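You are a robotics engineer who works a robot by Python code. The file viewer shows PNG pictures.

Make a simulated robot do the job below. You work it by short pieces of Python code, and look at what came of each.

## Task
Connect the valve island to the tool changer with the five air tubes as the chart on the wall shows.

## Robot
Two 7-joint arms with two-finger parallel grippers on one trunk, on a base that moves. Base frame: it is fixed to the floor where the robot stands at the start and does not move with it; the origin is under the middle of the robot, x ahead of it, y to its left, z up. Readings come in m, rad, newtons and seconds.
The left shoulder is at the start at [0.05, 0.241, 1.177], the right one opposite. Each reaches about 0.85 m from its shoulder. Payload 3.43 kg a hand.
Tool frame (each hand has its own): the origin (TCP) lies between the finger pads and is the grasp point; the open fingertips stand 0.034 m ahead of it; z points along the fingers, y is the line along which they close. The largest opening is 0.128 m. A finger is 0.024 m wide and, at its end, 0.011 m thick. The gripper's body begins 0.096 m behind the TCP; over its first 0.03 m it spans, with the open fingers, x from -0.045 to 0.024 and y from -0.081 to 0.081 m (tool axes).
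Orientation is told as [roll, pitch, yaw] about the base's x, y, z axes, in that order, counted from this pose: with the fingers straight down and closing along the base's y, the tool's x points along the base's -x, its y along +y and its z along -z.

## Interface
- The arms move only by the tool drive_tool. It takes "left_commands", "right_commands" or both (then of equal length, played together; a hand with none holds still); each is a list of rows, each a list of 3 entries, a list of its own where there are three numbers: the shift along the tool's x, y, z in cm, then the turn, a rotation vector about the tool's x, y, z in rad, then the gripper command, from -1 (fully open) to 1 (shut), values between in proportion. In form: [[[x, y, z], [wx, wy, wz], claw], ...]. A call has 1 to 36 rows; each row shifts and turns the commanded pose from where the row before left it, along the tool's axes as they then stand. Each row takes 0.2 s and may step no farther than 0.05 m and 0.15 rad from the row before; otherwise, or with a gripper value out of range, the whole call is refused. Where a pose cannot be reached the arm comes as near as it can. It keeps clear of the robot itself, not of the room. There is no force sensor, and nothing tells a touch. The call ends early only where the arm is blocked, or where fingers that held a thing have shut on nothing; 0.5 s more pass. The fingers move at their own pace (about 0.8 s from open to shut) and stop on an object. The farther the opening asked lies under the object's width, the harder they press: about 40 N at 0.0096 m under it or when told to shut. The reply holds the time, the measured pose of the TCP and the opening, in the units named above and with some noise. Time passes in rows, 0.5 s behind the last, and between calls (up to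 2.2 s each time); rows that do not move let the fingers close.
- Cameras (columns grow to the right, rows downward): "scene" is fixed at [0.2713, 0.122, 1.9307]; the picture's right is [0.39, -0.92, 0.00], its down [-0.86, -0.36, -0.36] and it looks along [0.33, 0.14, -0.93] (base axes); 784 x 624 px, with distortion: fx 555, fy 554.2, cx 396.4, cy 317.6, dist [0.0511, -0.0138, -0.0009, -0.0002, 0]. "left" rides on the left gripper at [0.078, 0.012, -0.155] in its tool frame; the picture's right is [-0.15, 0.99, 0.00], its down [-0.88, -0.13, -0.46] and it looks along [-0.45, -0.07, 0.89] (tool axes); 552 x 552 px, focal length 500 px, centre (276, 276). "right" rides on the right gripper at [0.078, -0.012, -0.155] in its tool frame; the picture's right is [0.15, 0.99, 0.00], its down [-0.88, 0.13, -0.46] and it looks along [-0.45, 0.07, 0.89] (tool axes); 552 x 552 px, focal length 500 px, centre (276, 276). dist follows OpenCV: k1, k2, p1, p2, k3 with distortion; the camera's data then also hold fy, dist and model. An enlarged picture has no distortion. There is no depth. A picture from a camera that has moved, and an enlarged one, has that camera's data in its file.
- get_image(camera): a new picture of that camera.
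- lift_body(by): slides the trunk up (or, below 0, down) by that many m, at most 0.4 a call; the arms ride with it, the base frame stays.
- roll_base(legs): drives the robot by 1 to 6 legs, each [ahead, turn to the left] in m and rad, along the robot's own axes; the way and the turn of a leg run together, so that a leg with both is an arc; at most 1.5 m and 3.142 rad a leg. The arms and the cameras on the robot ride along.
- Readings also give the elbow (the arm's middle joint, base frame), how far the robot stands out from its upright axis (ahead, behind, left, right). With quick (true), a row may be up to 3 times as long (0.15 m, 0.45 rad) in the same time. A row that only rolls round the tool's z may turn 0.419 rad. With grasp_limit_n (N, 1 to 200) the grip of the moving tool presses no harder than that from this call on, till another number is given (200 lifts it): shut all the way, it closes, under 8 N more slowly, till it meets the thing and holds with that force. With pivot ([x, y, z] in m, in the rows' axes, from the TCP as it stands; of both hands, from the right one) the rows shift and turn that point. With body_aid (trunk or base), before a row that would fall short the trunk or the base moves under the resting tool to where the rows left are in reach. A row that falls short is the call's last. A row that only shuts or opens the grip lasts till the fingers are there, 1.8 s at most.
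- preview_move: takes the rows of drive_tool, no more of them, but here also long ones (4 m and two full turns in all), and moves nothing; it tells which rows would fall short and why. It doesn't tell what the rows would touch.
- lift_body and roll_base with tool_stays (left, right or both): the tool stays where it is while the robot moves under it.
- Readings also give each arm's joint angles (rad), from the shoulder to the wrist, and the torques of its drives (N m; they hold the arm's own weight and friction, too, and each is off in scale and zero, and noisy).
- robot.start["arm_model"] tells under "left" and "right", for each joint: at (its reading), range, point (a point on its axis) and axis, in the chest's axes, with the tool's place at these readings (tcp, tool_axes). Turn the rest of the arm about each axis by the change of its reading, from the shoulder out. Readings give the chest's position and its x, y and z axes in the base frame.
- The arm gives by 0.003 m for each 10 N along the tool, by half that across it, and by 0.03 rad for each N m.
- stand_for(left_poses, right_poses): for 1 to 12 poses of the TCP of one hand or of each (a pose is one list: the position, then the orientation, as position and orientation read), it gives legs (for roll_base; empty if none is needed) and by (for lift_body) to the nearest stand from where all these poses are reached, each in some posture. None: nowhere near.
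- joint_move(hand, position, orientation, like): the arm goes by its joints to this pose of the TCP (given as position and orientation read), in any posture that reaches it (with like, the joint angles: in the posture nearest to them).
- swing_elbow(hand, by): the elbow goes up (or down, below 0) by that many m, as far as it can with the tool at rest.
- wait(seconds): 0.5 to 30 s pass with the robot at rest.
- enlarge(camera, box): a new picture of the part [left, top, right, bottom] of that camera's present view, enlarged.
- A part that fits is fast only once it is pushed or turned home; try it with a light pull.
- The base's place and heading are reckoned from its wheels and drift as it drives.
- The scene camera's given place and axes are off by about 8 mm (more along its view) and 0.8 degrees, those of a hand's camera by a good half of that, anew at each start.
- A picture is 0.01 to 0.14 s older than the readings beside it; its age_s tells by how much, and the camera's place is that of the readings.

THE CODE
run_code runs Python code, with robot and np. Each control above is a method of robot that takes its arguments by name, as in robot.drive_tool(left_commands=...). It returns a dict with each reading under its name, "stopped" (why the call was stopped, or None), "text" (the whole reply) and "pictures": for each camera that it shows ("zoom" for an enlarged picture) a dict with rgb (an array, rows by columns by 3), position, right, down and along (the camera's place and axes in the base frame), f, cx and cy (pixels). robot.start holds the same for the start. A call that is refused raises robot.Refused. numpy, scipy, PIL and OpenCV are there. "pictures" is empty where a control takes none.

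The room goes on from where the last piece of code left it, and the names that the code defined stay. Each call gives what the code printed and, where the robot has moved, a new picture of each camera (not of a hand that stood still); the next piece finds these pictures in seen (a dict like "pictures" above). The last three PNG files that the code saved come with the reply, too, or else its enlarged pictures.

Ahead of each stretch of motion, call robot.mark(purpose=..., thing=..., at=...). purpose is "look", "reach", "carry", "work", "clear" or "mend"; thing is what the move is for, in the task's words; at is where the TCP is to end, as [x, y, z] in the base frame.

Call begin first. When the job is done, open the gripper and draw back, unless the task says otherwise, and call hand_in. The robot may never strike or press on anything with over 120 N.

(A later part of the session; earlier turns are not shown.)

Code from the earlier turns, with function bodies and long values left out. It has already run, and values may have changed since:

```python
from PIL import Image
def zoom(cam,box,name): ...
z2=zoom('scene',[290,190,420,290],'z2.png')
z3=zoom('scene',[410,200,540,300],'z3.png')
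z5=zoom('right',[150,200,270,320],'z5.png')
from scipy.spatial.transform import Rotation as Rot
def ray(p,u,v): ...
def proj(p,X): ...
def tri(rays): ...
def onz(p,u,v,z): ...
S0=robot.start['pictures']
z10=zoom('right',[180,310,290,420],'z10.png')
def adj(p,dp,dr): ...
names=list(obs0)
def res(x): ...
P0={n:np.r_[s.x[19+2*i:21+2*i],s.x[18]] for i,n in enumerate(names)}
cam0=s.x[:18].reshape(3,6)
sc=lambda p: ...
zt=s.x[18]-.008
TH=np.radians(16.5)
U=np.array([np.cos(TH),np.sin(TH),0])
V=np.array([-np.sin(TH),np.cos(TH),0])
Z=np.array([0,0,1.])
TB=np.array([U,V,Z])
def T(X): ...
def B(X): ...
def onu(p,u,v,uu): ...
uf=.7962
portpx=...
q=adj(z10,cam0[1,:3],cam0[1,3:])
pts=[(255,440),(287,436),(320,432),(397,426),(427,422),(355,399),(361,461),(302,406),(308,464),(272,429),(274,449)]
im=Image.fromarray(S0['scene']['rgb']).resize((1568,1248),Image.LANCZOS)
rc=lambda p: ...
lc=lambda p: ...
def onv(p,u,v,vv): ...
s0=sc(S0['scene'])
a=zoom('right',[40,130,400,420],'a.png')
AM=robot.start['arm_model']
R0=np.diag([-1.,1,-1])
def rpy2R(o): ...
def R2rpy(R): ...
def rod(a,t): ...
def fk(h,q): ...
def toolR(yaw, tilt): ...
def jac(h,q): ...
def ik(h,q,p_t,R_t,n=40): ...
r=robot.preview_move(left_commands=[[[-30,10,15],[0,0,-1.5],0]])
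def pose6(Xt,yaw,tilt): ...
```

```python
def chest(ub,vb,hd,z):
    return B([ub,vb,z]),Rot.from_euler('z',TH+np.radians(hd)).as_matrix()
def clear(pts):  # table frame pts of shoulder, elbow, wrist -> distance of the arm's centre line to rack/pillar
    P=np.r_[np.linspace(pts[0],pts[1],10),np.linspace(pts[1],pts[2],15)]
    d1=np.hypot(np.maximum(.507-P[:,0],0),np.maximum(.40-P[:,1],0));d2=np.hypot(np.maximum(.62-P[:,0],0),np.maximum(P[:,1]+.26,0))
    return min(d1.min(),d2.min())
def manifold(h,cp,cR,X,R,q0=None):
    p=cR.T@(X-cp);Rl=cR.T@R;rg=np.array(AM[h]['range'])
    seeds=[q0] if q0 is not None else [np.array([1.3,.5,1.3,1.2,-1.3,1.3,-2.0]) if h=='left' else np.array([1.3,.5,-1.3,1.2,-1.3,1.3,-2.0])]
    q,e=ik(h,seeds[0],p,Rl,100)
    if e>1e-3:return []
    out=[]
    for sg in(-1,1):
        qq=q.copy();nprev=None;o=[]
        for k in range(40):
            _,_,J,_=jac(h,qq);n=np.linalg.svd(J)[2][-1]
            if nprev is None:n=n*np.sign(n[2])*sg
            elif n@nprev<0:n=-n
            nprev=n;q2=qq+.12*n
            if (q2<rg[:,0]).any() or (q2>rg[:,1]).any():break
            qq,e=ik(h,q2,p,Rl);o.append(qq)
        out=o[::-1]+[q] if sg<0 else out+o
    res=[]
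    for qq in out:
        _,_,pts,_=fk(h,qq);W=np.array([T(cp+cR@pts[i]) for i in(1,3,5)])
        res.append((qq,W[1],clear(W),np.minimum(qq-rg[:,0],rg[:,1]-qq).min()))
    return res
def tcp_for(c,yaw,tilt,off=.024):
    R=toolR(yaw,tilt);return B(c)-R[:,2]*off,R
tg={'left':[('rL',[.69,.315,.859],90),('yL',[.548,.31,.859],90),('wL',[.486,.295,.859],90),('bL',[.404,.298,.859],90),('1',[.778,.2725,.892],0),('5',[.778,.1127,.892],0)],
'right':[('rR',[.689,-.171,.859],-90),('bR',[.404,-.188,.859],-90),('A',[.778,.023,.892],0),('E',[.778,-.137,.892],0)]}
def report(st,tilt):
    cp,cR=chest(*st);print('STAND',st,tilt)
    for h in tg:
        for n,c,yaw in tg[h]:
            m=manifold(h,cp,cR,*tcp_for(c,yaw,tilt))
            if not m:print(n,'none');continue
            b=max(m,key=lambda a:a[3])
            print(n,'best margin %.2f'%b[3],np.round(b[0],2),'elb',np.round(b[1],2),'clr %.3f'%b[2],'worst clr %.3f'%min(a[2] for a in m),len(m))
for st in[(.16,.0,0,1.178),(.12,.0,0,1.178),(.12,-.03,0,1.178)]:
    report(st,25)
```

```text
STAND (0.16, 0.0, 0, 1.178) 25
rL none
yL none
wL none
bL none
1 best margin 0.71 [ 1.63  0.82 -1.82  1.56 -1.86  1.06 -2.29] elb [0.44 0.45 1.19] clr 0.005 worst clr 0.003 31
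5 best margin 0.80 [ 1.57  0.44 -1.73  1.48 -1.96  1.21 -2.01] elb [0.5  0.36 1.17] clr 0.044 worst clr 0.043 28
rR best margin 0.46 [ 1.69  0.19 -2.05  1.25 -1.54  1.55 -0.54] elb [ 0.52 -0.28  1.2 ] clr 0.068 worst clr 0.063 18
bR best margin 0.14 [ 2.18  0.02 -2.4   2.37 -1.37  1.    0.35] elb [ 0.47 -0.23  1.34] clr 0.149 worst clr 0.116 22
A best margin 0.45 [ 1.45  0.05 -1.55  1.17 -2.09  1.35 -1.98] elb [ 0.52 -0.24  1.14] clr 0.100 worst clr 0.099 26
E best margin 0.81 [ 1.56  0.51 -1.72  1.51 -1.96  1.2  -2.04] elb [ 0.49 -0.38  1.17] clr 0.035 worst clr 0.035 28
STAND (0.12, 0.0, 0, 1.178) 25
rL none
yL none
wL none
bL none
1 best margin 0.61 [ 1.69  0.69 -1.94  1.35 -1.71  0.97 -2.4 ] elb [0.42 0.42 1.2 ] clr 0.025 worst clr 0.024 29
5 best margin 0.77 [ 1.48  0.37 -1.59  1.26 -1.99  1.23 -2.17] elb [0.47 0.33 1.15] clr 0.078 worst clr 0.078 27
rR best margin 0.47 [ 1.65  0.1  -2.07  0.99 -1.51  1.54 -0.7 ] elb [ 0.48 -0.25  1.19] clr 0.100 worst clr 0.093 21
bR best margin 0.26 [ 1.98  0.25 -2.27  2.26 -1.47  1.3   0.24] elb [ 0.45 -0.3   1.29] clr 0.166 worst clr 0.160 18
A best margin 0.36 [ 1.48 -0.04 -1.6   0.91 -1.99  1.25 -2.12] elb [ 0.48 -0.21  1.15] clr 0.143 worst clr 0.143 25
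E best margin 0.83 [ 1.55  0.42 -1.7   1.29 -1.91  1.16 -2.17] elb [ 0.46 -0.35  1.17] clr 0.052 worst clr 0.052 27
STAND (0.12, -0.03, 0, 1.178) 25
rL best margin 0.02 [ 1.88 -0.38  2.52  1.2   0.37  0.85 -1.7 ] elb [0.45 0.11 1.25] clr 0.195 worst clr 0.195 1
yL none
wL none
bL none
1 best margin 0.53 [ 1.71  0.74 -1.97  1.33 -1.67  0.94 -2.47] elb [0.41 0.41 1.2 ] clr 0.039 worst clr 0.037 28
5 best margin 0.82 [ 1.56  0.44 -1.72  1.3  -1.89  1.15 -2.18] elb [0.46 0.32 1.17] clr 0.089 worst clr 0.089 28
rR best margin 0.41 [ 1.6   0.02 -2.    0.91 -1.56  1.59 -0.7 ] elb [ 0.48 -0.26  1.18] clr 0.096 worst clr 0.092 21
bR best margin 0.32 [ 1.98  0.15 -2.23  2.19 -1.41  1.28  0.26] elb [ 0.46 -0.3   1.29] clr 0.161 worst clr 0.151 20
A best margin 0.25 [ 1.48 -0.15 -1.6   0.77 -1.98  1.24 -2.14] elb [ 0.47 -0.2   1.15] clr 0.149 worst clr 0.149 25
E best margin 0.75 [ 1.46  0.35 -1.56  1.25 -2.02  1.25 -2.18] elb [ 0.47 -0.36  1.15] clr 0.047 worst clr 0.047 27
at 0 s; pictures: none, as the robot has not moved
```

```python
for p in(S0['right'],z5,z10,a):print(p['position'],p['right'],p['along'])
seedA=np.array([1.3,.5,-1.3,1.2,-1.5,1.3,-1.5]);seedB=np.array([.9,.3,-.5,1.2,.4,-1.5,.6])
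def report(st,tilt,seed,full=()):
    cp,cR=chest(*st);print('STAND',st,tilt)
    for h in tg:
        for n,c,yaw in tg[h]:
            m=manifold(h,cp,cR,*tcp_for(c,yaw,tilt),seed)
            if not m:print(n,'none');continue
            b=max(m,key=lambda a:a[3])
            print(n,'best margin %.2f'%b[3],np.round(b[0],2),'elb',np.round(b[1],2),'clr %.3f'%b[2],'worst clr %.3f'%min(a[2] for a in m),len(m))
            if n in full:
                for b in m[::3]:print('      ',np.round(b[0],2),'elb',np.round(b[1],2),'clr %.3f'%b[2],'m %.2f'%b[3])
report((.08,.02,0,1.178),25,seedA,('rL','1','E'))
report((.08,.02,0,1.178),25,seedB,('rL','yL','1'))
```

```text
[ 0.229  -0.0101  1.3567] [-0.1471  0.9891  0.0007] [ 0.4506  0.0677 -0.8902]
[ 0.229  -0.0101  1.3567] [-0.1471  0.9891  0.0007] [ 0.4506  0.0677 -0.8902]
[ 0.229  -0.0101  1.3567] [-0.1471  0.9891  0.0007] [ 0.4506  0.0677 -0.8902]
[ 0.229  -0.0101  1.3567] [-0.1471  0.9891  0.0007] [ 0.4506  0.0677 -0.8902]
STAND (0.08, 0.02, 0, 1.178) 25
rL best margin 0.51 [ 1.6   0.3  -2.01  0.88 -1.64  1.5  -0.97] elb [0.43 0.33 1.18] clr 0.092 worst clr 0.087 23
       [ 1.76  0.17 -2.49  0.88 -1.19  1.29 -1.  ] elb [0.44 0.3  1.22] clr 0.118 m 0.08
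       [ 1.69  0.24 -2.25  0.88 -1.42  1.4  -0.97] elb [0.43 0.32 1.2 ] clr 0.103 m 0.31
       [ 1.6   0.3  -2.01  0.88 -1.64  1.5  -0.97] elb [0.43 0.33 1.18] clr 0.092 m 0.51
       [ 1.5   0.33 -1.76  0.88 -1.85  1.6  -0.99] elb [0.43 0.34 1.15] clr 0.087 m 0.40
       [ 1.4   0.33 -1.51  0.88 -2.07  1.7  -1.03] elb [0.43 0.34 1.13] clr 0.088 m 0.31
       [ 1.3   0.32 -1.27  0.88 -2.29  1.78 -1.08] elb [0.42 0.34 1.1 ] clr 0.093 m 0.23
       [ 1.2   0.28 -1.03  0.88 -2.52  1.85 -1.16] elb [0.42 0.33 1.08] clr 0.102 m 0.16
       [ 1.12  0.22 -0.8   0.88 -2.75  1.9  -1.25] elb [0.41 0.31 1.06] clr 0.115 m 0.11
yL best margin 0.46 [ 1.74  0.62 -2.06  1.71 -1.7   1.55 -0.49] elb [0.39 0.43 1.21] clr 0.081 worst clr 0.079 17
wL best margin 0.44 [ 1.8   0.65 -2.13  1.96 -1.69  1.54 -0.28] elb [0.38 0.44 1.23] clr 0.101 worst clr 0.101 16
bL best margin 0.25 [ 1.91  0.68 -2.27  2.26 -1.7   1.48 -0.04] elb [0.37 0.44 1.25] clr 0.129 worst clr 0.128 15
1 best margin 0.50 [ 1.7   0.52 -2.01  1.1  -1.56  0.92 -2.5 ] elb [0.41 0.4  1.21] clr 0.045 worst clr 0.041 29
       [ 1.92  0.35 -2.55  1.1  -1.05  0.66 -2.6 ] elb [0.41 0.36 1.26] clr 0.071 m 0.02
       [ 1.84  0.43 -2.33  1.1  -1.28  0.77 -2.53] elb [0.41 0.38 1.24] clr 0.057 m 0.23
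       [ 1.74  0.5  -2.1   1.1  -1.49  0.88 -2.5 ] elb [0.41 0.4  1.22] clr 0.047 m 0.47
       [ 1.62  0.55 -1.85  1.1  -1.68  1.   -2.51] elb [0.4  0.41 1.19] clr 0.042 m 0.50
       [ 1.49  0.56 -1.59  1.1  -1.85  1.12 -2.53] elb [0.4  0.41 1.15] clr 0.041 m 0.47
       [ 1.35  0.55 -1.33  1.1  -2.02  1.23 -2.58] elb [0.4  0.41 1.12] clr 0.043 m 0.42
       [ 1.23  0.51 -1.07  1.1  -2.2   1.33 -2.64] elb [0.4  0.4  1.09] clr 0.050 m 0.36
       [ 1.12  0.44 -0.82  1.1  -2.38  1.42 -2.73] elb [0.39 0.38 1.06] clr 0.061 m 0.28
       [ 1.03  0.34 -0.58  1.1  -2.57  1.5  -2.83] elb [0.39 0.35 1.04] clr 0.077 m 0.17
       [ 0.97  0.23 -0.35  1.1  -2.78  1.56 -2.95] elb [0.39 0.32 1.02] clr 0.096 m 0.06
5 best margin 0.60 [ 1.48  0.2  -1.58  0.95 -1.95  1.19 -2.31] elb [0.44 0.3  1.15] clr 0.120 worst clr 0.120 27
rR best margin 0.43 [ 1.57  0.03 -2.01  0.69 -1.57  1.56 -0.91] elb [ 0.44 -0.21  1.17] clr 0.134 worst clr 0.131 22
bR best margin 0.34 [ 1.89  0.41 -2.2   2.17 -1.56  1.43  0.09] elb [ 0.41 -0.33  1.26] clr 0.210 worst clr 0.210 17
A best margin 0.28 [ 1.48 -0.12 -1.59  0.62 -1.92  1.18 -2.33] elb [ 0.43 -0.16  1.15] clr 0.191 worst clr 0.191 24
E best margin 0.67 [ 1.63  0.34 -1.88  1.06 -1.69  1.02 -2.34] elb [ 0.43 -0.31  1.19] clr 0.073 worst clr 0.071 27
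       [ 1.91  0.14 -2.56  1.06 -1.02  0.68 -2.43] elb [ 0.43 -0.25  1.26] clr 0.090 m 0.01
       [ 1.84  0.22 -2.35  1.06 -1.27  0.79 -2.36] elb [ 0.43 -0.28  1.25] clr 0.083 m 0.21
       [ 1.74  0.29 -2.12  1.06 -1.49  0.9  -2.33] elb [ 0.43 -0.29  1.22] clr 0.077 m 0.44
       [ 1.63  0.34 -1.88  1.06 -1.69  1.02 -2.34] elb [ 0.43 -0.31  1.19] clr 0.073 m 0.67
       [ 1.51  0.36 -1.63  1.06 -1.88  1.14 -2.37] elb [ 0.43 -0.31  1.16] clr 0.071 m 0.64
       [ 1.38  0.36 -1.38  1.06 -2.07  1.25 -2.42] elb [ 0.42 -0.31  1.13] clr 0.073 m 0.59
       [ 1.26  0.32 -1.13  1.06 -2.26  1.36 -2.49] elb [ 0.42 -0.3   1.09] clr 0.076 m 0.51
       [ 1.15  0.25 -0.89  1.06 -2.45  1.45 -2.58] elb [ 0.41 -0.28  1.07] clr 0.083 m 0.41
       [ 1.07  0.17 -0.65  1.06 -2.66  1.52 -2.68] elb [ 0.41 -0.26  1.04] clr 0.091 m 0.20
STAND (0.08, 0.02, 0, 1.178) 25
rL best margin 0.51 [ 1.62  0.29 -2.05  0.88  1.54 -1.48  2.17] elb [0.43 0.33 1.18] clr 0.094 worst clr 0.087 42
       [ 1.78  0.15 -2.53  0.88  1.99 -1.28  2.13] elb [0.44 0.3  1.22] clr 0.121 m 0.04
       [ 1.71  0.23 -2.29  0.88  1.76 -1.38  2.16] elb [0.43 0.32 1.21] clr 0.105 m 0.27
       [ 1.62  0.29 -2.05  0.88  1.54 -1.48  2.17] elb [0.43 0.33 1.18] clr 0.094 m 0.51
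       [ 1.52  0.32 -1.8   0.88  1.33 -1.59  2.16] elb [0.43 0.34 1.16] clr 0.088 m 0.42
       [ 1.42  0.33 -1.56  0.88  1.11 -1.68  2.12] elb [0.43 0.34 1.13] clr 0.087 m 0.33
       [ 1.31  0.32 -1.31  0.88  0.89 -1.77  2.07] elb [0.42 0.34 1.11] clr 0.092 m 0.24
       [ 1.22  0.28 -1.07  0.88  0.66 -1.84  1.99] elb [0.42 0.33 1.08] clr 0.100 m 0.17
       [ 1.14  0.23 -0.84  0.88  0.43 -1.89  1.91] elb [0.41 0.32 1.06] clr 0.113 m 0.12
       [ 1.07  0.16 -0.62  0.88  0.19 -1.92  1.8 ] elb [0.41 0.3  1.04] clr 0.128 m 0.09
       [ 1.02  0.07 -0.4   0.88 -0.06 -1.93  1.7 ] elb [0.4  0.28 1.03] clr 0.146 m 0.08
       [ 1.   -0.02 -0.18  0.88 -0.31 -1.91  1.59] elb [0.4  0.25 1.03] clr 0.164 m 0.10
       [ 0.99 -0.12  0.03  0.88 -0.56 -1.86  1.49] elb [0.4  0.22 1.03] clr 0.183 m 0.14
       [ 1.   -0.22  0.26  0.88 -0.8  -1.8   1.41] elb [0.4  0.2  1.03] clr 0.195 m 0.18
       [ 1.04 -0.32  0.49  0.88 -1.03 -1.72  1.34] elb [0.4  0.17 1.04] clr 0.195 m 0.08
yL best margin 0.00 [ 0.54 -0.39  0.17  1.71 -0.98 -2.    1.09] elb [0.3  0.15 0.94] clr 0.200 worst clr 0.200 1
       [ 0.54 -0.39  0.17  1.71 -0.98 -2.    1.09] elb [0.3  0.15 0.94] clr 0.200 m 0.00
wL best margin 0.19 [ 1.46  0.75 -1.71  1.96  1.26 -1.82  2.8 ] elb [0.37 0.46 1.15] clr 0.104 worst clr 0.101 16
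bL best margin 0.03 [ 1.24  0.85 -1.53  2.26  1.19 -1.98  2.97] elb [0.34 0.48 1.11] clr 0.148 worst clr 0.145 2
1 best margin 0.91 [ 1.5   0.56 -1.62  1.1   1.31 -1.1   0.61] elb [0.4  0.41 1.16] clr 0.041 worst clr 0.041 43
       [ 1.91  0.37 -2.51  1.1   2.04 -0.68  0.56] elb [0.41 0.36 1.26] clr 0.068 m 0.06
       [ 1.82  0.45 -2.29  1.1   1.82 -0.79  0.62] elb [0.41 0.38 1.24] clr 0.054 m 0.28
       [ 1.72  0.51 -2.05  1.1   1.61 -0.91  0.64] elb [0.41 0.4  1.21] clr 0.046 m 0.52
       [ 1.59  0.55 -1.79  1.1   1.43 -1.02  0.63] elb [0.4  0.41 1.18] clr 0.042 m 0.77
       [ 1.46  0.56 -1.53  1.1   1.25 -1.14  0.6 ] elb [0.4  0.41 1.15] clr 0.041 m 0.87
       [ 1.33  0.54 -1.27  1.1   1.08 -1.25  0.55] elb [0.4  0.41 1.12] clr 0.044 m 0.76
       [ 1.2   0.5  -1.02  1.1   0.91 -1.35  0.48] elb [0.4  0.39 1.09] clr 0.052 m 0.66
       [ 1.1   0.42 -0.77  1.1   0.72 -1.44  0.4 ] elb [0.39 0.37 1.06] clr 0.064 m 0.57
       [ 1.02  0.32 -0.53  1.1   0.53 -1.52  0.29] elb [0.39 0.35 1.04] clr 0.080 m 0.49
       [ 0.96  0.2  -0.3   1.1   0.32 -1.57  0.17] elb [0.39 0.32 1.02] clr 0.100 m 0.44
       [ 0.94  0.07 -0.08  1.1   0.1  -1.6   0.04] elb [0.39 0.28 1.01] clr 0.122 m 0.41
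       [ 0.94 -0.06  0.14  1.1  -0.11 -1.6  -0.09] elb [0.39 0.25 1.01] clr 0.127 m 0.35
       [ 0.97 -0.18  0.36  1.1  -0.33 -1.57 -0.23] elb [0.39 0.21 1.02] clr 0.127 m 0.22
       [ 1.03 -0.3   0.58  1.1  -0.54 -1.51 -0.35] elb [0.4  0.18 1.04] clr 0.127 m 0.10
       [ 1.12 -0.39  0.82  1.1  -0.73 -1.44 -0.45] elb [0.4  0.16 1.06] clr 0.127 m 0.01
5 best margin 0.60 [ 1.46  0.2  -1.53  0.95  1.16 -1.21  0.82] elb [0.44 0.3  1.14] clr 0.120 worst clr 0.119 36
rR best margin 0.44 [ 1.56  0.03 -1.99  0.69  1.54 -1.57  2.23] elb [ 0.44 -0.21  1.17] clr 0.133 worst clr 0.131 37
bR none
A best margin 0.28 [ 1.48 -0.12 -1.59  0.62  1.21 -1.18  0.82] elb [ 0.43 -0.16  1.15] clr 0.191 worst clr 0.191 30
E best margin 0.77 [ 1.48  0.37 -1.58  1.06  1.22 -1.17  0.77] elb [ 0.43 -0.31  1.15] clr 0.071 worst clr 0.071 38
at 0 s; pictures: none, as the robot has not moved
```

```python
def worst(st,tilt,tgs,verbose=False):
    ub,vb,hd,z=st;c,s_=np.cos(np.radians(hd)),np.sin(np.radians(hd));wc=1;mb=9
    for h,sg in(('left',1),('right',-1)):
        S=np.array([ub+.05*c-sg*.241*s_,vb+.05*s_+sg*.241*c,z])
        for n,cc,yaw in tgs[h]:
            W=np.array(cc)-.26*T(toolR(yaw,tilt)[:,2]);d=np.linalg.norm(W-S);l1,l2=.311,.3005
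            if d>=l1+l2:return -1,0
            bend=np.arccos((d*d-l1*l1-l2*l2)/(2*l1*l2));a_=(d*d+l1*l1-l2*l2)/(2*d);e=(W-S)/d;o=np.cross(Z,e)*sg;o/=np.linalg.norm(o)
            E=S+a_*e+np.sqrt(l1*l1-a_*a_)*o;cl=clear([S,E,W]);wc=min(wc,cl);mb=min(mb,bend)
            if verbose:print(n,np.round(E,3),round(cl,3),round(bend,2))
    return wc,mb
def clear(pts):
    P=np.r_[np.linspace(pts[0],pts[1],10),np.linspace(pts[1],pts[2],25)]
    d1=np.hypot(np.maximum(.507-P[:,0],0),np.maximum(.40-P[:,1],0));d2=np.hypot(np.maximum(.635-P[:,0],0),np.maximum(P[:,1]+.26,0))
    return min(d1.min(),d2.min())
for tilt in(20,25,30):
    out=[]
    for ub in np.arange(.03,.14,.01):
        for vb in np.arange(-.02,.08,.01):
            for hd in(-4,0,3,6,9):
                wc,mb=worst((ub,vb,hd,1.178),tilt,tg)
                if mb>.55:out.append((round(wc,3),round(mb,2),round(ub,2),round(vb,2),hd))
    out.sort(reverse=True);print(tilt,[tuple(map(float,o)) for o in out[:5]]);worst((*out[0][2:],1.178),tilt,tg,True)
```

```text
20 [(0.055, 0.63, 0.1, 0.0, 6.0), (0.055, 0.61, 0.1, 0.01, 6.0), (0.053, 0.63, 0.1, -0.01, 6.0), (0.052, 0.58, 0.1, -0.02, 6.0), (0.051, 0.58, 0.1, 0.02, 6.0)]
rL [0.416 0.345 1.14 ] 0.086 0.73
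yL [0.356 0.449 1.139] 0.084 1.58
wL [0.34  0.466 1.139] 0.113 1.84
bL [0.309 0.492 1.138] 0.158 2.15
1 [0.407 0.374 1.157] 0.059 0.77
5 [0.434 0.27  1.157] 0.149 0.63
rR [ 0.478 -0.293  1.14 ] 0.088 0.97
bR [ 0.438 -0.396  1.138] 0.197 2.2
A [ 0.483 -0.194  1.157] 0.156 0.68
E [ 0.467 -0.339  1.157] 0.055 1.08
25 [(0.062, 0.63, 0.09, -0.02, 6.0), (0.061, 0.62, 0.09, -0.01, 6.0), (0.058, 0.72, 0.1, -0.02, 6.0), (0.057, 0.61, 0.09, 0.0, 6.0), (0.057, 0.58, 0.1, 0.0, 9.0)]
rL [0.411 0.309 1.136] 0.119 0.63
yL [0.35  0.423 1.135] 0.102 1.53
wL [0.334 0.441 1.134] 0.128 1.79
bL [0.303 0.468 1.133] 0.169 2.1
1 [0.386 0.374 1.152] 0.066 0.84
5 [0.42  0.28  1.152] 0.149 0.77
rR [ 0.473 -0.266  1.135] 0.107 0.79
bR [ 0.449 -0.373  1.134] 0.186 2.08
A [ 0.47  -0.202  1.152] 0.162 0.68
E [ 0.459 -0.352  1.152] 0.062 1.11
30 [(0.061, 0.56, 0.1, -0.02, 9.0), (0.06, 0.6, 0.09, -0.02, 6.0), (0.058, 0.56, 0.1, -0.01, 9.0), (0.056, 0.59, 0.09, -0.01, 6.0), (0.055, 0.67, 0.11, -0.02, 9.0)]
rL [0.412 0.29  1.13 ] 0.136 0.56
yL [0.359 0.409 1.13 ] 0.109 1.49
wL [0.344 0.426 1.129] 0.13 1.76
bL [0.318 0.453 1.128] 0.165 2.07
1 [0.373 0.391 1.147] 0.061 0.96
5 [0.413 0.297 1.147] 0.139 0.89
rR [ 0.494 -0.265  1.13 ] 0.103 0.89
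bR [ 0.479 -0.346  1.128] 0.156 2.1
A [ 0.496 -0.235  1.147] 0.133 0.98
E [ 0.469 -0.377  1.147] 0.063 1.34
at 0 s; pictures: none, as the robot has not moved
```

```python
FP={}
FP['r1']=zoom('right',[30,150,140,260],'f1.png');FP['r2']=zoom('right',[380,195,490,305],'f2.png')
FP['l1']=zoom('left',[65,205,175,315],'f3.png');FP['l2']=zoom('left',[410,160,520,270],'f4.png')
Image.fromarray(np.vstack([np.hstack([FP['r1']['rgb'],FP['r2']['rgb']]),np.hstack([FP['l1']['rgb'],FP['l2']['rgb']])])).save('f.png')
import os
for i in'1234':os.remove('f%s.png'%i)
cp,cR=chest(.0917,-.008,6,1.178)
Xl,Rl=B([.50,.22,1.04]),toolR(10,25)
m=manifold('left',cp,cR,Xl,Rl,seedA);b=max(m,key=lambda a:a[3]);print(b);ql=b[0]
q0=np.array(AM['left']['at'])
for t in np.linspace(0,1,11):
    p,R,pts,_=fk('left',q0+(ql-q0)*t);print(round(t,1),T(cp+cR@p),T(cp+cR@pts[5]),T(cp+cR@pts[3]),T(cR@R[:,2]))
```

```text
(array([ 2.4448,  0.7265, -2.2502,  2.2568, -1.5484,  1.1089, -1.6644]), array([0.26  , 0.4475, 1.3557]), np.float64(0.18994969723633967), np.float64(0.2564370441120505))
0.0 [0.2932 0.3054 1.1386] [0.2932 0.3055 1.3746] [0.0729 0.5049 1.3293] [-0.0001 -0.0002 -1.    ]
0.1 [0.3129 0.3151 1.1275] [0.2907 0.3486 1.36  ] [0.0573 0.5227 1.2851] [ 0.0939 -0.1414 -0.9855]
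0.2 [0.3361 0.3129 1.1142] [0.2962 0.3762 1.338 ] [0.0607 0.5361 1.2412] [ 0.1688 -0.2682 -0.9485]
0.3 [0.362  0.2976 1.1015] [0.3113 0.3854 1.3146] [0.0813 0.5447 1.2044] [ 0.2148 -0.3717 -0.9032]
0.4 [0.388  0.2708 1.0912] [0.3333 0.3755 1.2955] [0.1153 0.5477 1.1805] [ 0.2315 -0.4435 -0.8659]
0.5 [0.4107 0.2369 1.0826] [0.3567 0.3492 1.283 ] [0.1568 0.5451 1.1733] [ 0.2283 -0.4755 -0.8496]
0.6 [0.4285 0.2029 1.0735] [0.3763 0.3118 1.2762] [0.199  0.5365 1.1841] [ 0.2212 -0.4612 -0.8593]
0.7 [0.4428 0.177  1.0617] [0.3889 0.2706 1.2716] [0.2353 0.522  1.2118] [ 0.2281 -0.3965 -0.8893]
0.8 [0.4574 0.1675 1.0481] [0.3953 0.2339 1.2659] [0.26   0.5021 1.2531] [ 0.2628 -0.2814 -0.9229]
0.9 [0.4762 0.1808 1.0378] [0.3986 0.2095 1.2588] [0.2689 0.4771 1.303 ] [ 0.3288 -0.1212 -0.9366]
1.0 [0.5  0.22 1.04] [0.4017 0.2027 1.2539] [0.26   0.4475 1.3557] [ 0.4162  0.0734 -0.9063]
at 0 s; pictures: f.png
```

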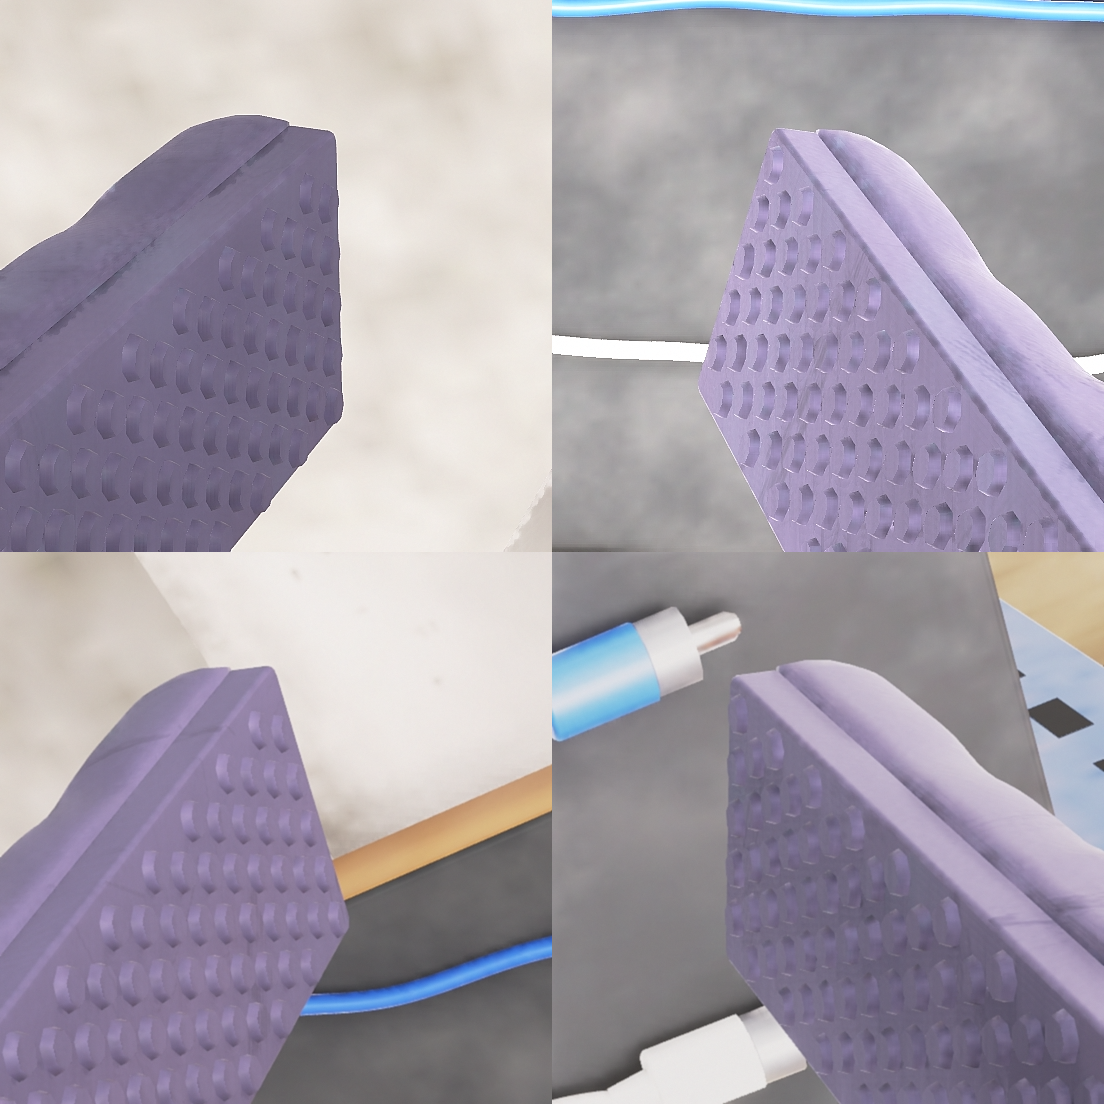

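```python
fing={'right':[(FP['r1'],335,131,-1,1),(FP['r1'],344,415,-1,-1),(FP['r2'],223,128,1,1),(FP['r2'],146,389,1,-1)],
'left':[(FP['l1'],274,115,-1,1),(FP['l1'],350,368,-1,-1),(FP['l2'],181,123,1,1),(FP['l2'],174,406,1,-1)]}
ST=robot.start
def pose(h,st=None):
    st=st or ST;return np.array(st[h+'_position']),rpy2R(st[h+'_orientation'])
for h in fing:
    p,R=pose(h)
    c=S0[h];print(h,'cam in tool',R.T@(c['position']-p),R.T@c['right'],R.T@c['along'])
    for pic,u,v,sy,sx in fing[h]:
        o,d=ray(pic,u,v);o=R.T@(o-p);d=R.T@d;print(h,o+d*(sy*.064-o[1])/d[1])
robot.mark(purpose='reach',thing='red air tube',at=[0.195,0.377,1.138])
ST=robot.roll_base(legs=[[0.0927,0.393]]);print(ST['text'])
```

```text
right cam in tool [ 0.075  -0.0115 -0.1543] [0.1461 0.9892 0.0011] [-0.4498  0.0655  0.8908]
right [ 0.0207 -0.064   0.009 ]
right [-0.0002 -0.064   0.01  ]
right [0.0073 0.064  0.052 ]
right [-0.0183  0.064   0.0517]
left cam in tool [ 0.0786  0.011  -0.1553] [-0.1465  0.9892  0.0003] [-0.4494 -0.0669  0.8909]
left [ 0.0129 -0.064   0.0375]
left [-0.0105 -0.064   0.0369]
left [0.0176 0.064  0.0205]
left [-0.0052  0.064   0.0218]
t: 1.8
left_position: [0.1959, 0.3772, 1.1376]
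left_orientation: [0.001, -0.001, 0.393]
left_width: 0.1278
left_joint angles: [0.216, 2.051, 0.471, 2.346, -0.745, 1.674, -2.257]
left_joint torques: [3.92, 9.59, 4.96, -4.21, 0.0, 0.0, 0.07]
left_elbow: [-0.072, 0.5052, 1.3276]
right_position: [0.3713, 0.1376, 1.2029]
right_orientation: [-0.001, -0.001, 0.393]
right_width: 0.1282
right_joint angles: [2.026, 0.166, -1.178, 1.676, -1.038, 1.941, -1.438]
right_joint torques: [10.7, 2.18, 5.59, -2.07, -0.02, -0.05, -0.07]
right_elbow: [0.4928, -0.1108, 1.3178]
trunk travel left (down, up): [-0.349, 0.053]
robot x, y, heading: [0.0919, 0.0194, 0.395]
stands out: [0.388, 0.28, 0.585, 0.333]
chest position: [0.0908, 0.0189, 1.177]
chest axes: [[0.924, 0.3825, -0.0004], [-0.3825, 0.924, -0.0001], [0.0003, 0.0002, 1.0]]
at 2 s; pictures: scene, right, left
```

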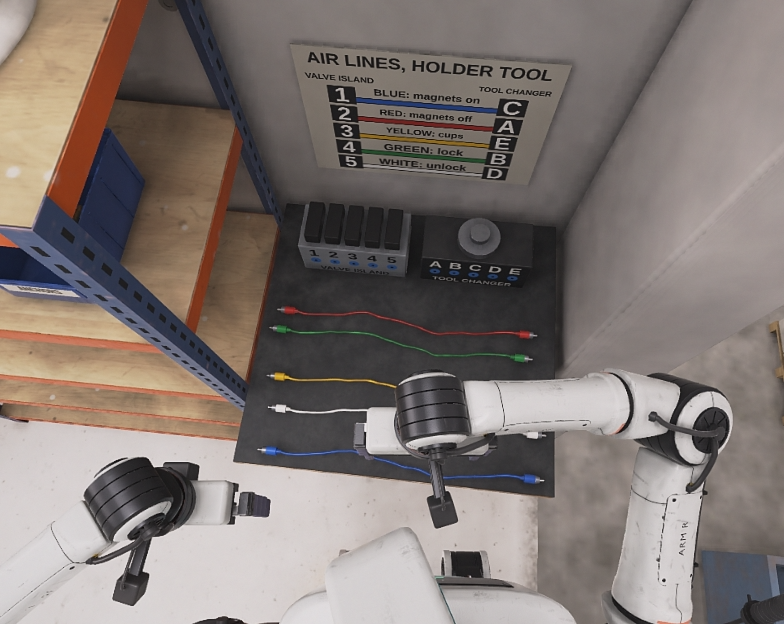

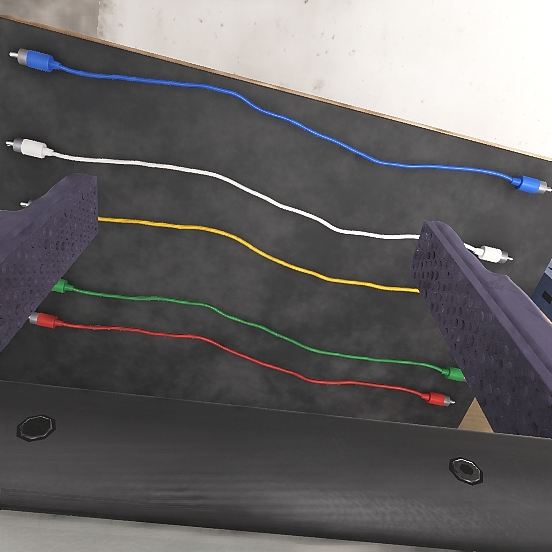

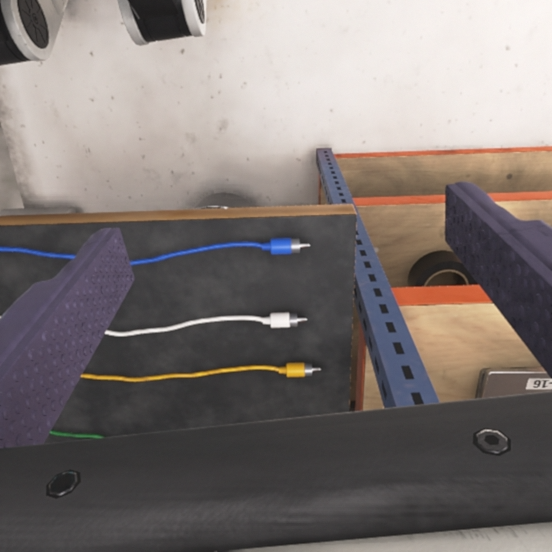

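```python
def ortho(r,d,a):
    M=np.array([r,d,a],float).T;u_,_,vt=np.linalg.svd(M);return u_@vt
CAM={'right':[np.array([.078,-.012,-.155]),ortho([.147,.989,0],[-.881,.131,-.455],[-.45,.067,.8905])],
     'left':[np.array([.078,.012,-.155]),ortho([-.147,.989,0],[-.881,-.131,-.455],[-.45,-.067,.8905])]}
CAMN={h:[CAM[h][0].copy(),CAM[h][1].copy()] for h in CAM}
for h in CAM:
    p,R=pose(h);c=seen[h];print(h,'cam in tool',R.T@(c['position']-p),R.T@c['right'],R.T@c['along'])
print(seen['scene']['position'],seen['scene']['along'])
r=robot.get_image(camera='right');print({k:v for k,v in r.items() if k!='pictures'},r['pictures']['right']['position'],seen['right']['position'])
def withpose(pic,h,p,R,cam=None):
    cam=cam or CAM[h];q=dict(pic);q['position']=p+R@cam[0];M=R@cam[1];q['right'],q['down'],q['along']=M.T;return q
FULL={'f':500.,'cx':276.,'cy':276.}
def zoomat(h,X,half,pr=None):
    p,R=pr or pose(h);u,v=proj(withpose(FULL,h,p,R),X)[0]
    if not(0<u<552 and 0<v<552):return None
    u=int(np.clip(u,half,552-half));v=int(np.clip(v,half,552-half))
    return robot.enlarge(camera=h,box=[u-half,v-half,u+half,v+half])['pictures']['zoom']
PL={k+h:[P0[k+h+'_tip']-.009*(P0[k+h+'_tip']-P0[k+h+'_tail'])/.0445,(P0[k+h+'_tip']-P0[k+h+'_tail'])/np.linalg.norm(P0[k+h+'_tip']-P0[k+h+'_tail'])] for k in'rgywb' for h in'LR'}
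STATES=[robot.start,ST];VIEWS=[]
for h,ns in(('right',['bR','wR','rL','bL']),('left',['bL','wL','yL'])):
    for n in ns:
        z=zoomat(h,PL[n][0]-.013*PL[n][1],46)
        if z:VIEWS.append(dict(h=h,s=1,n=n,pic=z))
def sheet(ims,name,cols=3,size=None):
    ims=[np.array(Image.fromarray(i).resize((size,int(size*i.shape[0]/i.shape[1])))) if size else i for i in ims]
    H=max(i.shape[0] for i in ims);W=max(i.shape[1] for i in ims);cols=min(cols,len(ims));rows=-(-len(ims)//cols);o=np.zeros((H*rows,W*cols,3),np.uint8)
    for k,i in enumerate(ims):o[k//cols*H:k//cols*H+i.shape[0],k%cols*W:k%cols*W+i.shape[1]]=i
    Image.fromarray(o).save(name)
sheet([v['pic']['rgb'] for v in VIEWS],'a.png')
print([(v['pic']['f'],v['pic']['cx'],v['pic']['cy']) for v in VIEWS])
```

```text
right cam in tool [ 0.0763 -0.0104 -0.1546] [ 0.1468  0.9892 -0.0038] [-0.4499  0.0702  0.8903]
left cam in tool [ 0.0783  0.0112 -0.155 ] [-0.1486  0.9889  0.002 ] [-0.4487 -0.0693  0.8911]
[0.2713 0.122  1.9307] [ 0.3307  0.1391 -0.9334]
{'stopped': None, 'text': 'taken', 'taken': ''} [0.3046 0.0989 1.3574] [0.3046 0.0989 1.3574]
[(3000.1, 1656.0, 1566.0), (3000.1, 1656.0, 1044.0), (3000.1, -708.0, -480.0), (3000.1, -1104.0, 792.0), (3000.1, 270.0, 474.0), (3000.1, 270.0, 30.0), (3000.1, 174.0, -264.0)]
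at 2 s; pictures: a.png
```

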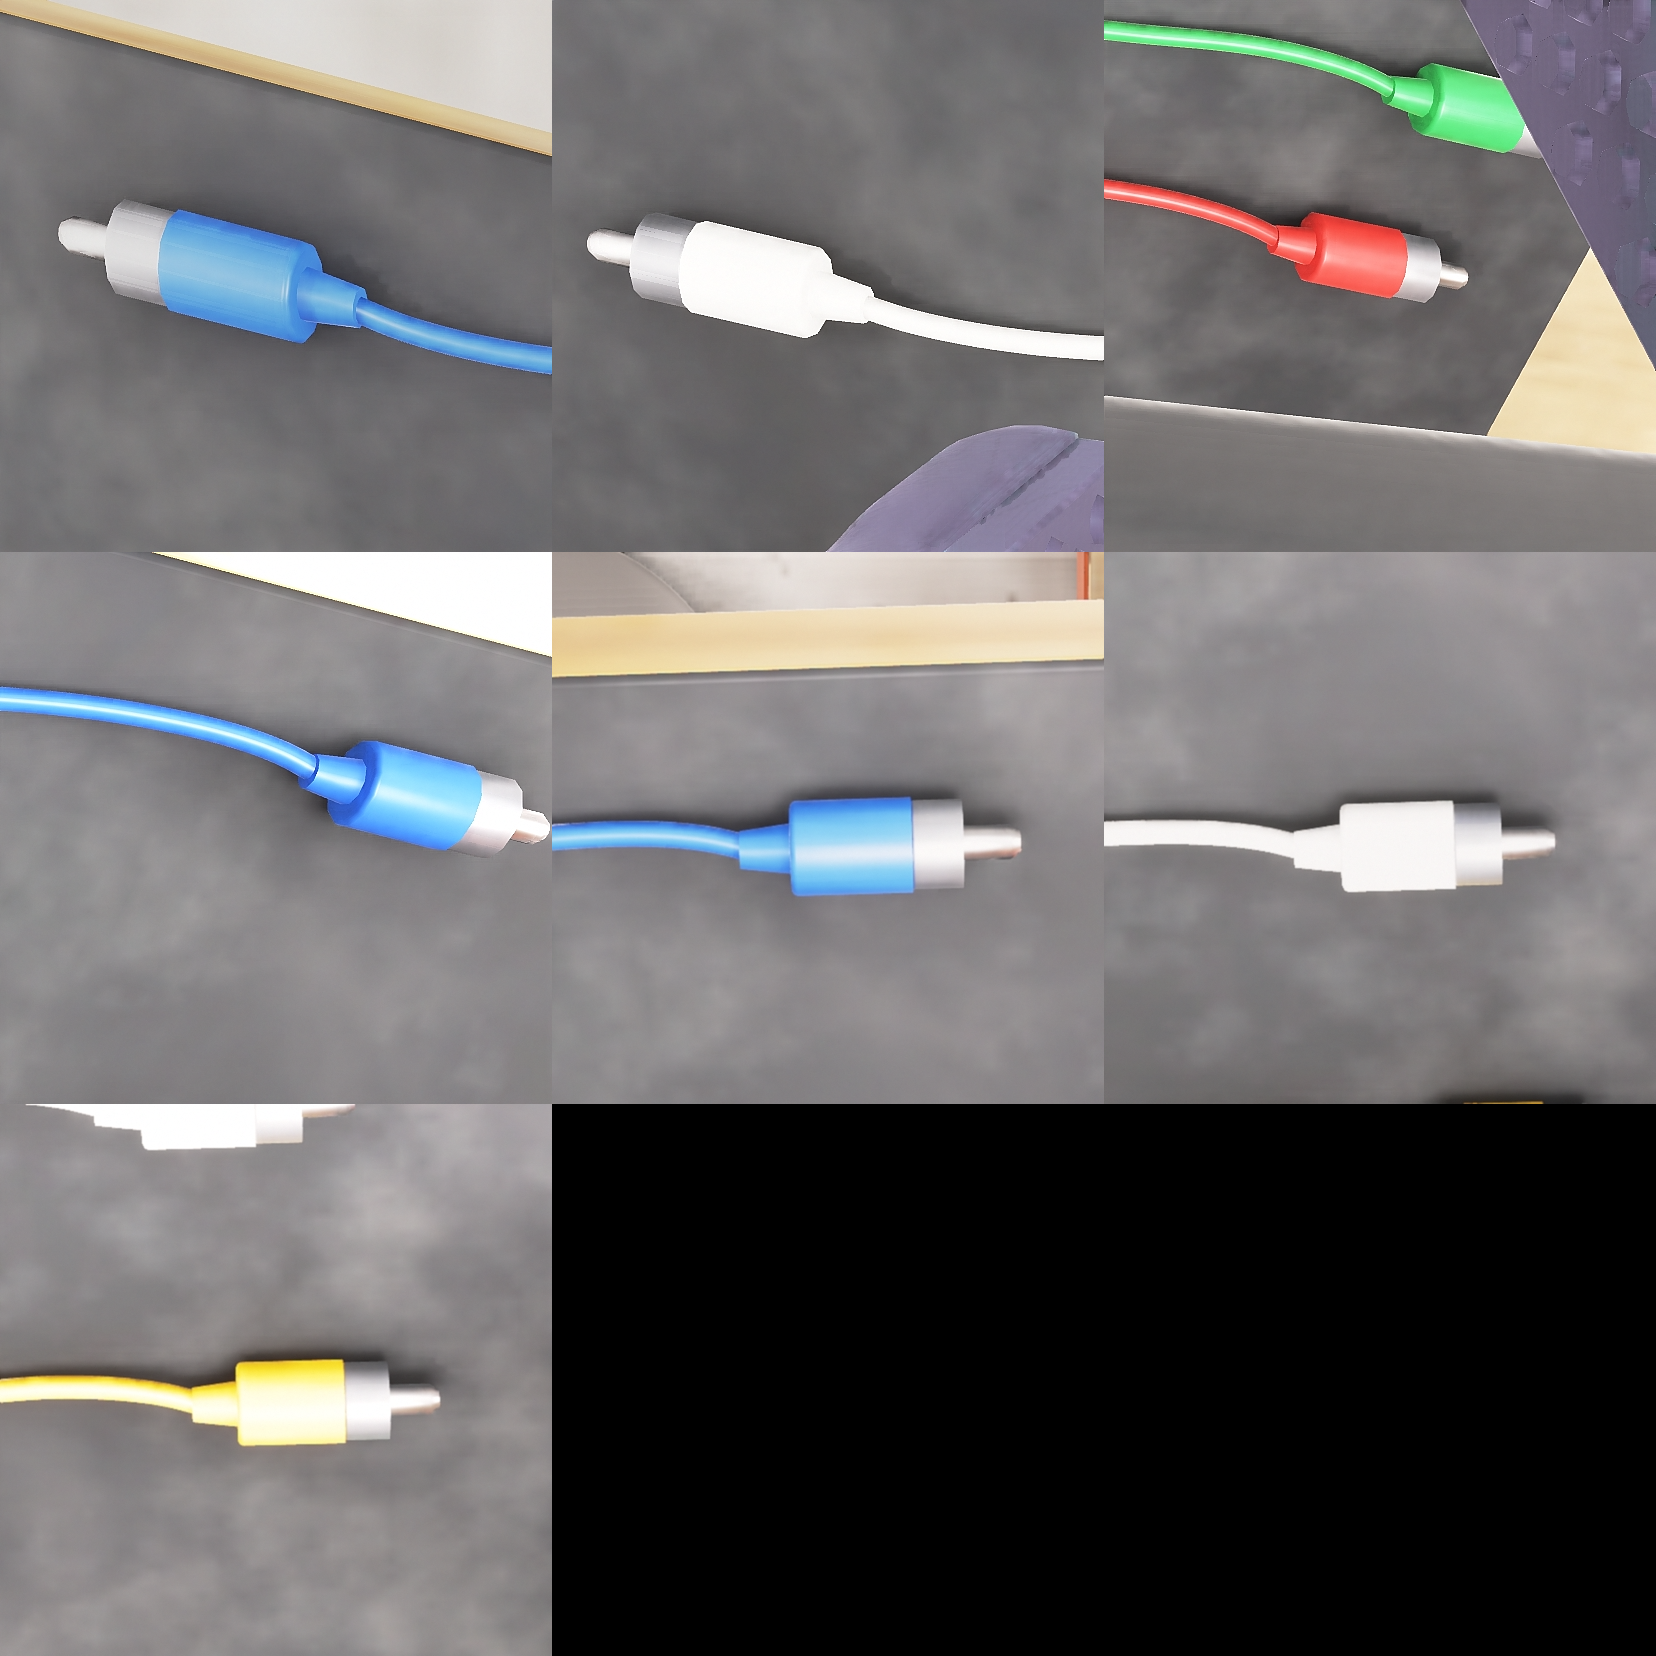

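```python
def cpose(p):return np.array(p['position'],float),ortho(p['right'],p['down'],p['along'])
S1=dict(seen)
for S in(S0,S1):
    pl,Rl_=cpose(S['left']);pr,Rr_=cpose(S['right']);print(Rl_.T@(pr-pl),Rot.from_matrix(Rl_.T@Rr_).as_rotvec(),pl[2],pr[2],Rl_[2],Rr_[2])
v=VIEWS[4]['pic'];dep=(PL['bL'][0]-v['position'])@v['along'];k=dep/v['f'];print(dep,k)
print('pin len',58*k,'collar',51*k,'body',122*k,'boot',51*k,'body d',96*k,'collar d',88*k,'pin d',33*k,'boot d',49*k,37*k)
```

```text
[-0.2982  0.1347 -0.0025] [-0.0004  0.1359 -0.2616] 1.2928 1.3567 [-0.0011  0.4554 -0.8903] [ 0.0007  0.4556 -0.8902]
[-0.2957  0.1341 -0.0041] [-0.0013  0.1382 -0.2623] 1.2925 1.3574 [-0.0009  0.4547 -0.8906] [ 0.0027  0.4561 -0.8899]
0.4720146954470391 0.00015733298738276696
pin len 0.009125313268200484 collar 0.008023982356521115 body 0.019194624460697567 boot 0.008023982356521115 body d 0.015103966788745628 collar d 0.013845302889683492 pin d 0.00519198858363131 boot d 0.007709316381755581 0.005821320533162378
at 2 s; pictures: none, as the robot has not moved
```

```python
cp=np.array([.0908,.0186,1.1775]);cR=Rot.from_euler('z',.393).as_matrix()
for Xt,yw,tl in(([.44,.27,1.04],20,15),([.47,.27,1.0],25,15)):
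    Xl,Rl=B(Xt),toolR(yw,tl)
    m=manifold('left',cp,cR,Xl,Rl,seedA);b=max(m,key=lambda a:a[3]);print(b);ql=b[0]
    for b in m[::3]:print('   ',b)
    for t in np.linspace(0,1,11):
        p,R,pts,_=fk('left',q0+(ql-q0)*t);print(round(t,1),T(cp+cR@p),T(cp+cR@pts[5]),T(cp+cR@pts[3]),T(cR@R[:,2]))
```

```text
(array([ 2.5996,  0.8998, -2.3647,  2.3178, -1.3398,  1.2306, -1.7175]), array([0.2089, 0.4822, 1.3448]), np.float64(0.18993261975813713), np.float64(0.19549129914134733))
    (array([ 2.7125,  0.8131, -2.5045,  2.3178, -1.2804,  1.1174, -1.7503]), array([0.2002, 0.4641, 1.3725]), np.float64(0.19247721709343119), np.float64(0.06114889509029631))
    (array([ 2.537 ,  0.9358, -2.2899,  2.3178, -1.3651,  1.2832, -1.7052]), array([0.2131, 0.4893, 1.3314]), np.float64(0.18866956647615035), np.float64(0.1954793654971363))
    (array([ 2.3317,  1.015 , -2.0531,  2.3178, -1.4279,  1.4245, -1.6798]), array([0.2251, 0.504 , 1.294 ]), np.float64(0.18515406472217494), np.float64(0.1954415569045702))
    (array([ 2.1111,  1.0574, -1.8058,  2.3179, -1.4783,  1.5471, -1.6652]), array([0.2361, 0.5117, 1.2606]), np.float64(0.18220473807059118), np.float64(0.19540135632518352))
    (array([ 1.8845,  1.0696, -1.5548,  2.3179, -1.5234,  1.6606, -1.6572]), array([0.2467, 0.5146, 1.2293]), np.float64(0.1795363245374682), np.float64(0.19536097873596692))
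    (array([ 1.6583,  1.0538, -1.304 ,  2.3179, -1.5686,  1.775 , -1.6544]), array([0.2575, 0.5134, 1.1977]), np.float64(0.1770273080069137), np.float64(0.19532424278821647))
    (array([ 1.439 ,  1.0073, -1.0575,  2.318 , -1.6193,  1.9003, -1.6574]), array([0.2694, 0.5074, 1.1636]), np.float64(0.17462642386385271), np.float64(0.10685471744482045))
0.0 [0.2938 0.3055 1.1381] [0.2938 0.3056 1.3741] [0.0734 0.505  1.3288] [-0.0001 -0.0002 -1.    ]
0.1 [0.306  0.3155 1.1273] [0.2888 0.3467 1.3606] [0.0543 0.5205 1.2885] [ 0.073  -0.1317 -0.9886]
0.2 [0.3218 0.314  1.114 ] [0.2909 0.3741 1.3402] [0.0531 0.533  1.2476] [ 0.1309 -0.2543 -0.9582]
0.3 [0.3405 0.3008 1.1012] [0.302  0.3849 1.3183] [0.0683 0.542  1.2128] [ 0.1633 -0.3563 -0.92  ]
0.4 [0.3598 0.2783 1.0902] [0.3199 0.379  1.2999] [0.0962 0.5469 1.1896] [ 0.1687 -0.4267 -0.8886]
0.5 [0.3768 0.251  1.0808] [0.3402 0.3587 1.2875] [0.1315 0.5474 1.1817] [ 0.1548 -0.4561 -0.8764]
0.6 [0.3902 0.2255 1.071 ] [0.358  0.3289 1.2806] [0.1676 0.5433 1.1905] [ 0.1363 -0.4379 -0.8886]
0.7 [0.4011 0.2088 1.0594] [0.3705 0.2961 1.2765] [0.1981 0.5346 1.2152] [ 0.1295 -0.3695 -0.9202]
0.8 [0.4122 0.208  1.047 ] [0.3777 0.2677 1.2727] [0.2175 0.5213 1.2524] [ 0.1458 -0.2529 -0.9564]
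0.9 [0.4255 0.2278 1.0383] [0.3813 0.2505 1.269 ] [0.2218 0.5037 1.2975] [ 0.187  -0.0959 -0.9777]
1.0 [0.44 0.27 1.04] [0.3826 0.2492 1.268 ] [0.2089 0.4822 1.3448] [ 0.2432  0.0885 -0.9659]
(array([ 2.3037,  0.8971, -2.2166,  2.2391, -1.5158,  1.2715, -1.5822]), array([0.2526, 0.4851, 1.3064]), np.float64(0.16370011534176893), np.float64(0.27415126001154766))
    (array([ 2.5346,  0.7369, -2.5036,  2.2391, -1.4002,  1.0419, -1.6106]), array([0.2437, 0.4511, 1.3636]), np.float64(0.17053325011822673), np.float64(0.06201238424323696))
    (array([ 2.367 ,  0.8643, -2.2925,  2.2391, -1.4905,  1.2181, -1.586 ]), array([0.2504, 0.4785, 1.3204]), np.float64(0.16510571575218483), np.float64(0.2730887553702228))
    (array([ 2.1692,  0.9489, -2.059 ,  2.2391, -1.561 ,  1.3705, -1.5789]), array([0.2569, 0.4949, 1.2797]), np.float64(0.16120881203876852), np.float64(0.2741259275160175))
    (array([ 1.9548,  0.9954, -1.814 ,  2.2392, -1.6203,  1.5035, -1.5815]), array([0.263 , 0.5035, 1.2424]), np.float64(0.1584078803683122), np.float64(0.2740858489648219))
    (array([ 1.7337,  1.0097, -1.5648,  2.2392, -1.6756,  1.6263, -1.591 ]), array([0.2689, 0.5064, 1.2072]), np.float64(0.1564898789086002), np.float64(0.27404522006870335))
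    (array([ 1.5129,  0.994 , -1.3159,  2.2393, -1.7328,  1.7486, -1.6075]), array([0.2749, 0.5045, 1.1719]), np.float64(0.15516105266349825), np.float64(0.25857640971515283))
    (array([ 1.2998,  0.9462, -1.0721,  2.2393, -1.799 ,  1.8792, -1.6341]), array([0.2814, 0.4971, 1.1344]), np.float64(0.15435040767328687), np.float64(0.1278811907608015))
0.0 [0.2938 0.3055 1.1381] [0.2938 0.3056 1.3741] [0.0734 0.505  1.3288] [-0.0001 -0.0002 -1.    ]
0.1 [0.3093 0.3192 1.1256] [0.293  0.3474 1.3593] [0.0575 0.5208 1.2895] [ 0.0688 -0.1194 -0.9905]
0.2 [0.3273 0.3227 1.1093] [0.2983 0.3766 1.3372] [0.0571 0.5333 1.2498] [ 0.1229 -0.2282 -0.9658]
0.3 [0.3481 0.315  1.0917] [0.3115 0.3901 1.3124] [0.0712 0.5422 1.2147] [ 0.1549 -0.3182 -0.9353]
0.4 [0.3701 0.2974 1.0748] [0.3314 0.3873 1.2895] [0.0974 0.547  1.189 ] [ 0.1637 -0.3808 -0.91  ]
0.5 [0.3909 0.2733 1.0593] [0.3543 0.3697 1.2716] [0.1315 0.5475 1.1759] [ 0.1551 -0.4081 -0.8996]
0.6 [0.4088 0.2485 1.0446] [0.3756 0.3413 1.259 ] [0.1686 0.5435 1.1774] [ 0.1403 -0.3934 -0.9086]
0.7 [0.4237 0.2295 1.0295] [0.3923 0.308  1.2498] [0.2035 0.535  1.1934] [ 0.1329 -0.3322 -0.9338]
0.8 [0.4376 0.2234 1.0145] [0.4035 0.2764 1.2419] [0.2316 0.5223 1.2224] [ 0.1445 -0.2243 -0.9638]
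0.9 [0.4527 0.2358 1.0026] [0.4102 0.2533 1.2341] [0.2489 0.5055 1.2613] [ 0.18   -0.0739 -0.9809]
1.0 [0.47 0.27 1.  ] [0.4146 0.2442 1.228 ] [0.2526 0.4851 1.3064] [ 0.2346  0.1094 -0.9659]
at 2 s; pictures: none, as the robot has not moved
```

```python
Xl,Rl=B([.49,.255,1.0]),toolR(10,25)
m=manifold('left',cp,cR,Xl,Rl,seedA);b=min(m,key=lambda a:abs(a[0][2]+1.6));ql=b[0];print(b)
path=np.array([np.r_[T(cp+cR@fk('left',q0+(ql-q0)*t)[0]),T(cp+cR@fk('left',q0+(ql-q0)*t)[2][5])] for t in np.linspace(0,1,11)]);print(path.min(0),path.max(0))
L=lambda x:[float(a) for a in x]
robot.mark(purpose='reach',thing='red air tube',at=L(Xl))
ST=robot.joint_move(hand='left',position=L(Xl),orientation=L(R2rpy(Rl)),like=L(ql));print(ST['text']);print(Xl,R2rpy(Rl))
STATES.append(ST)
```

```text
(array([ 1.7311,  1.0303, -1.6017,  2.3314, -1.8656,  1.505 , -1.7611]), array([0.2636, 0.5096, 1.2052]), np.float64(0.17347884337713543), np.float64(0.18190283481567127))
[0.2938 0.255  1.     0.2938 0.2377 1.2139] [0.49   0.345  1.1381 0.3917 0.3807 1.3741]
t: 5.8
left_position: [0.3959, 0.383, 1.0008]
left_orientation: [-0.005, -0.432, 0.466]
left_width: 0.1278
left_joint angles: [1.684, 1.03, -1.548, 2.328, -1.869, 1.527, -1.768]
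left_joint torques: [13.34, -0.97, 7.68, -0.69, -0.36, 0.03, 0.11]
left_elbow: [0.1105, 0.5659, 1.1991]
right_position: [0.3712, 0.1376, 1.203]
right_orientation: [-0.001, -0.001, 0.393]
right_width: 0.1282
right_joint angles: [2.03, 0.168, -1.185, 1.676, -1.035, 1.937, -1.442]
right_joint torques: [11.31, 2.06, 5.43, -2.19, -0.03, -0.06, -0.04]
right_elbow: [0.4923, -0.1117, 1.3224]
trunk travel left (down, up): [-0.349, 0.053]
robot x, y, heading: [0.0922, 0.0195, 0.395]
stands out: [0.453, 0.28, 0.555, 0.334]
chest position: [0.0908, 0.0188, 1.1773]
chest axes: [[0.9238, 0.3829, 0.0001], [-0.3829, 0.9238, 0.0], [-0.0001, 0.0, 1.0]]
[0.3974 0.3837 1.    ] [ 0.     -0.4363  0.4625]
at 6 s; pictures: scene, left
```

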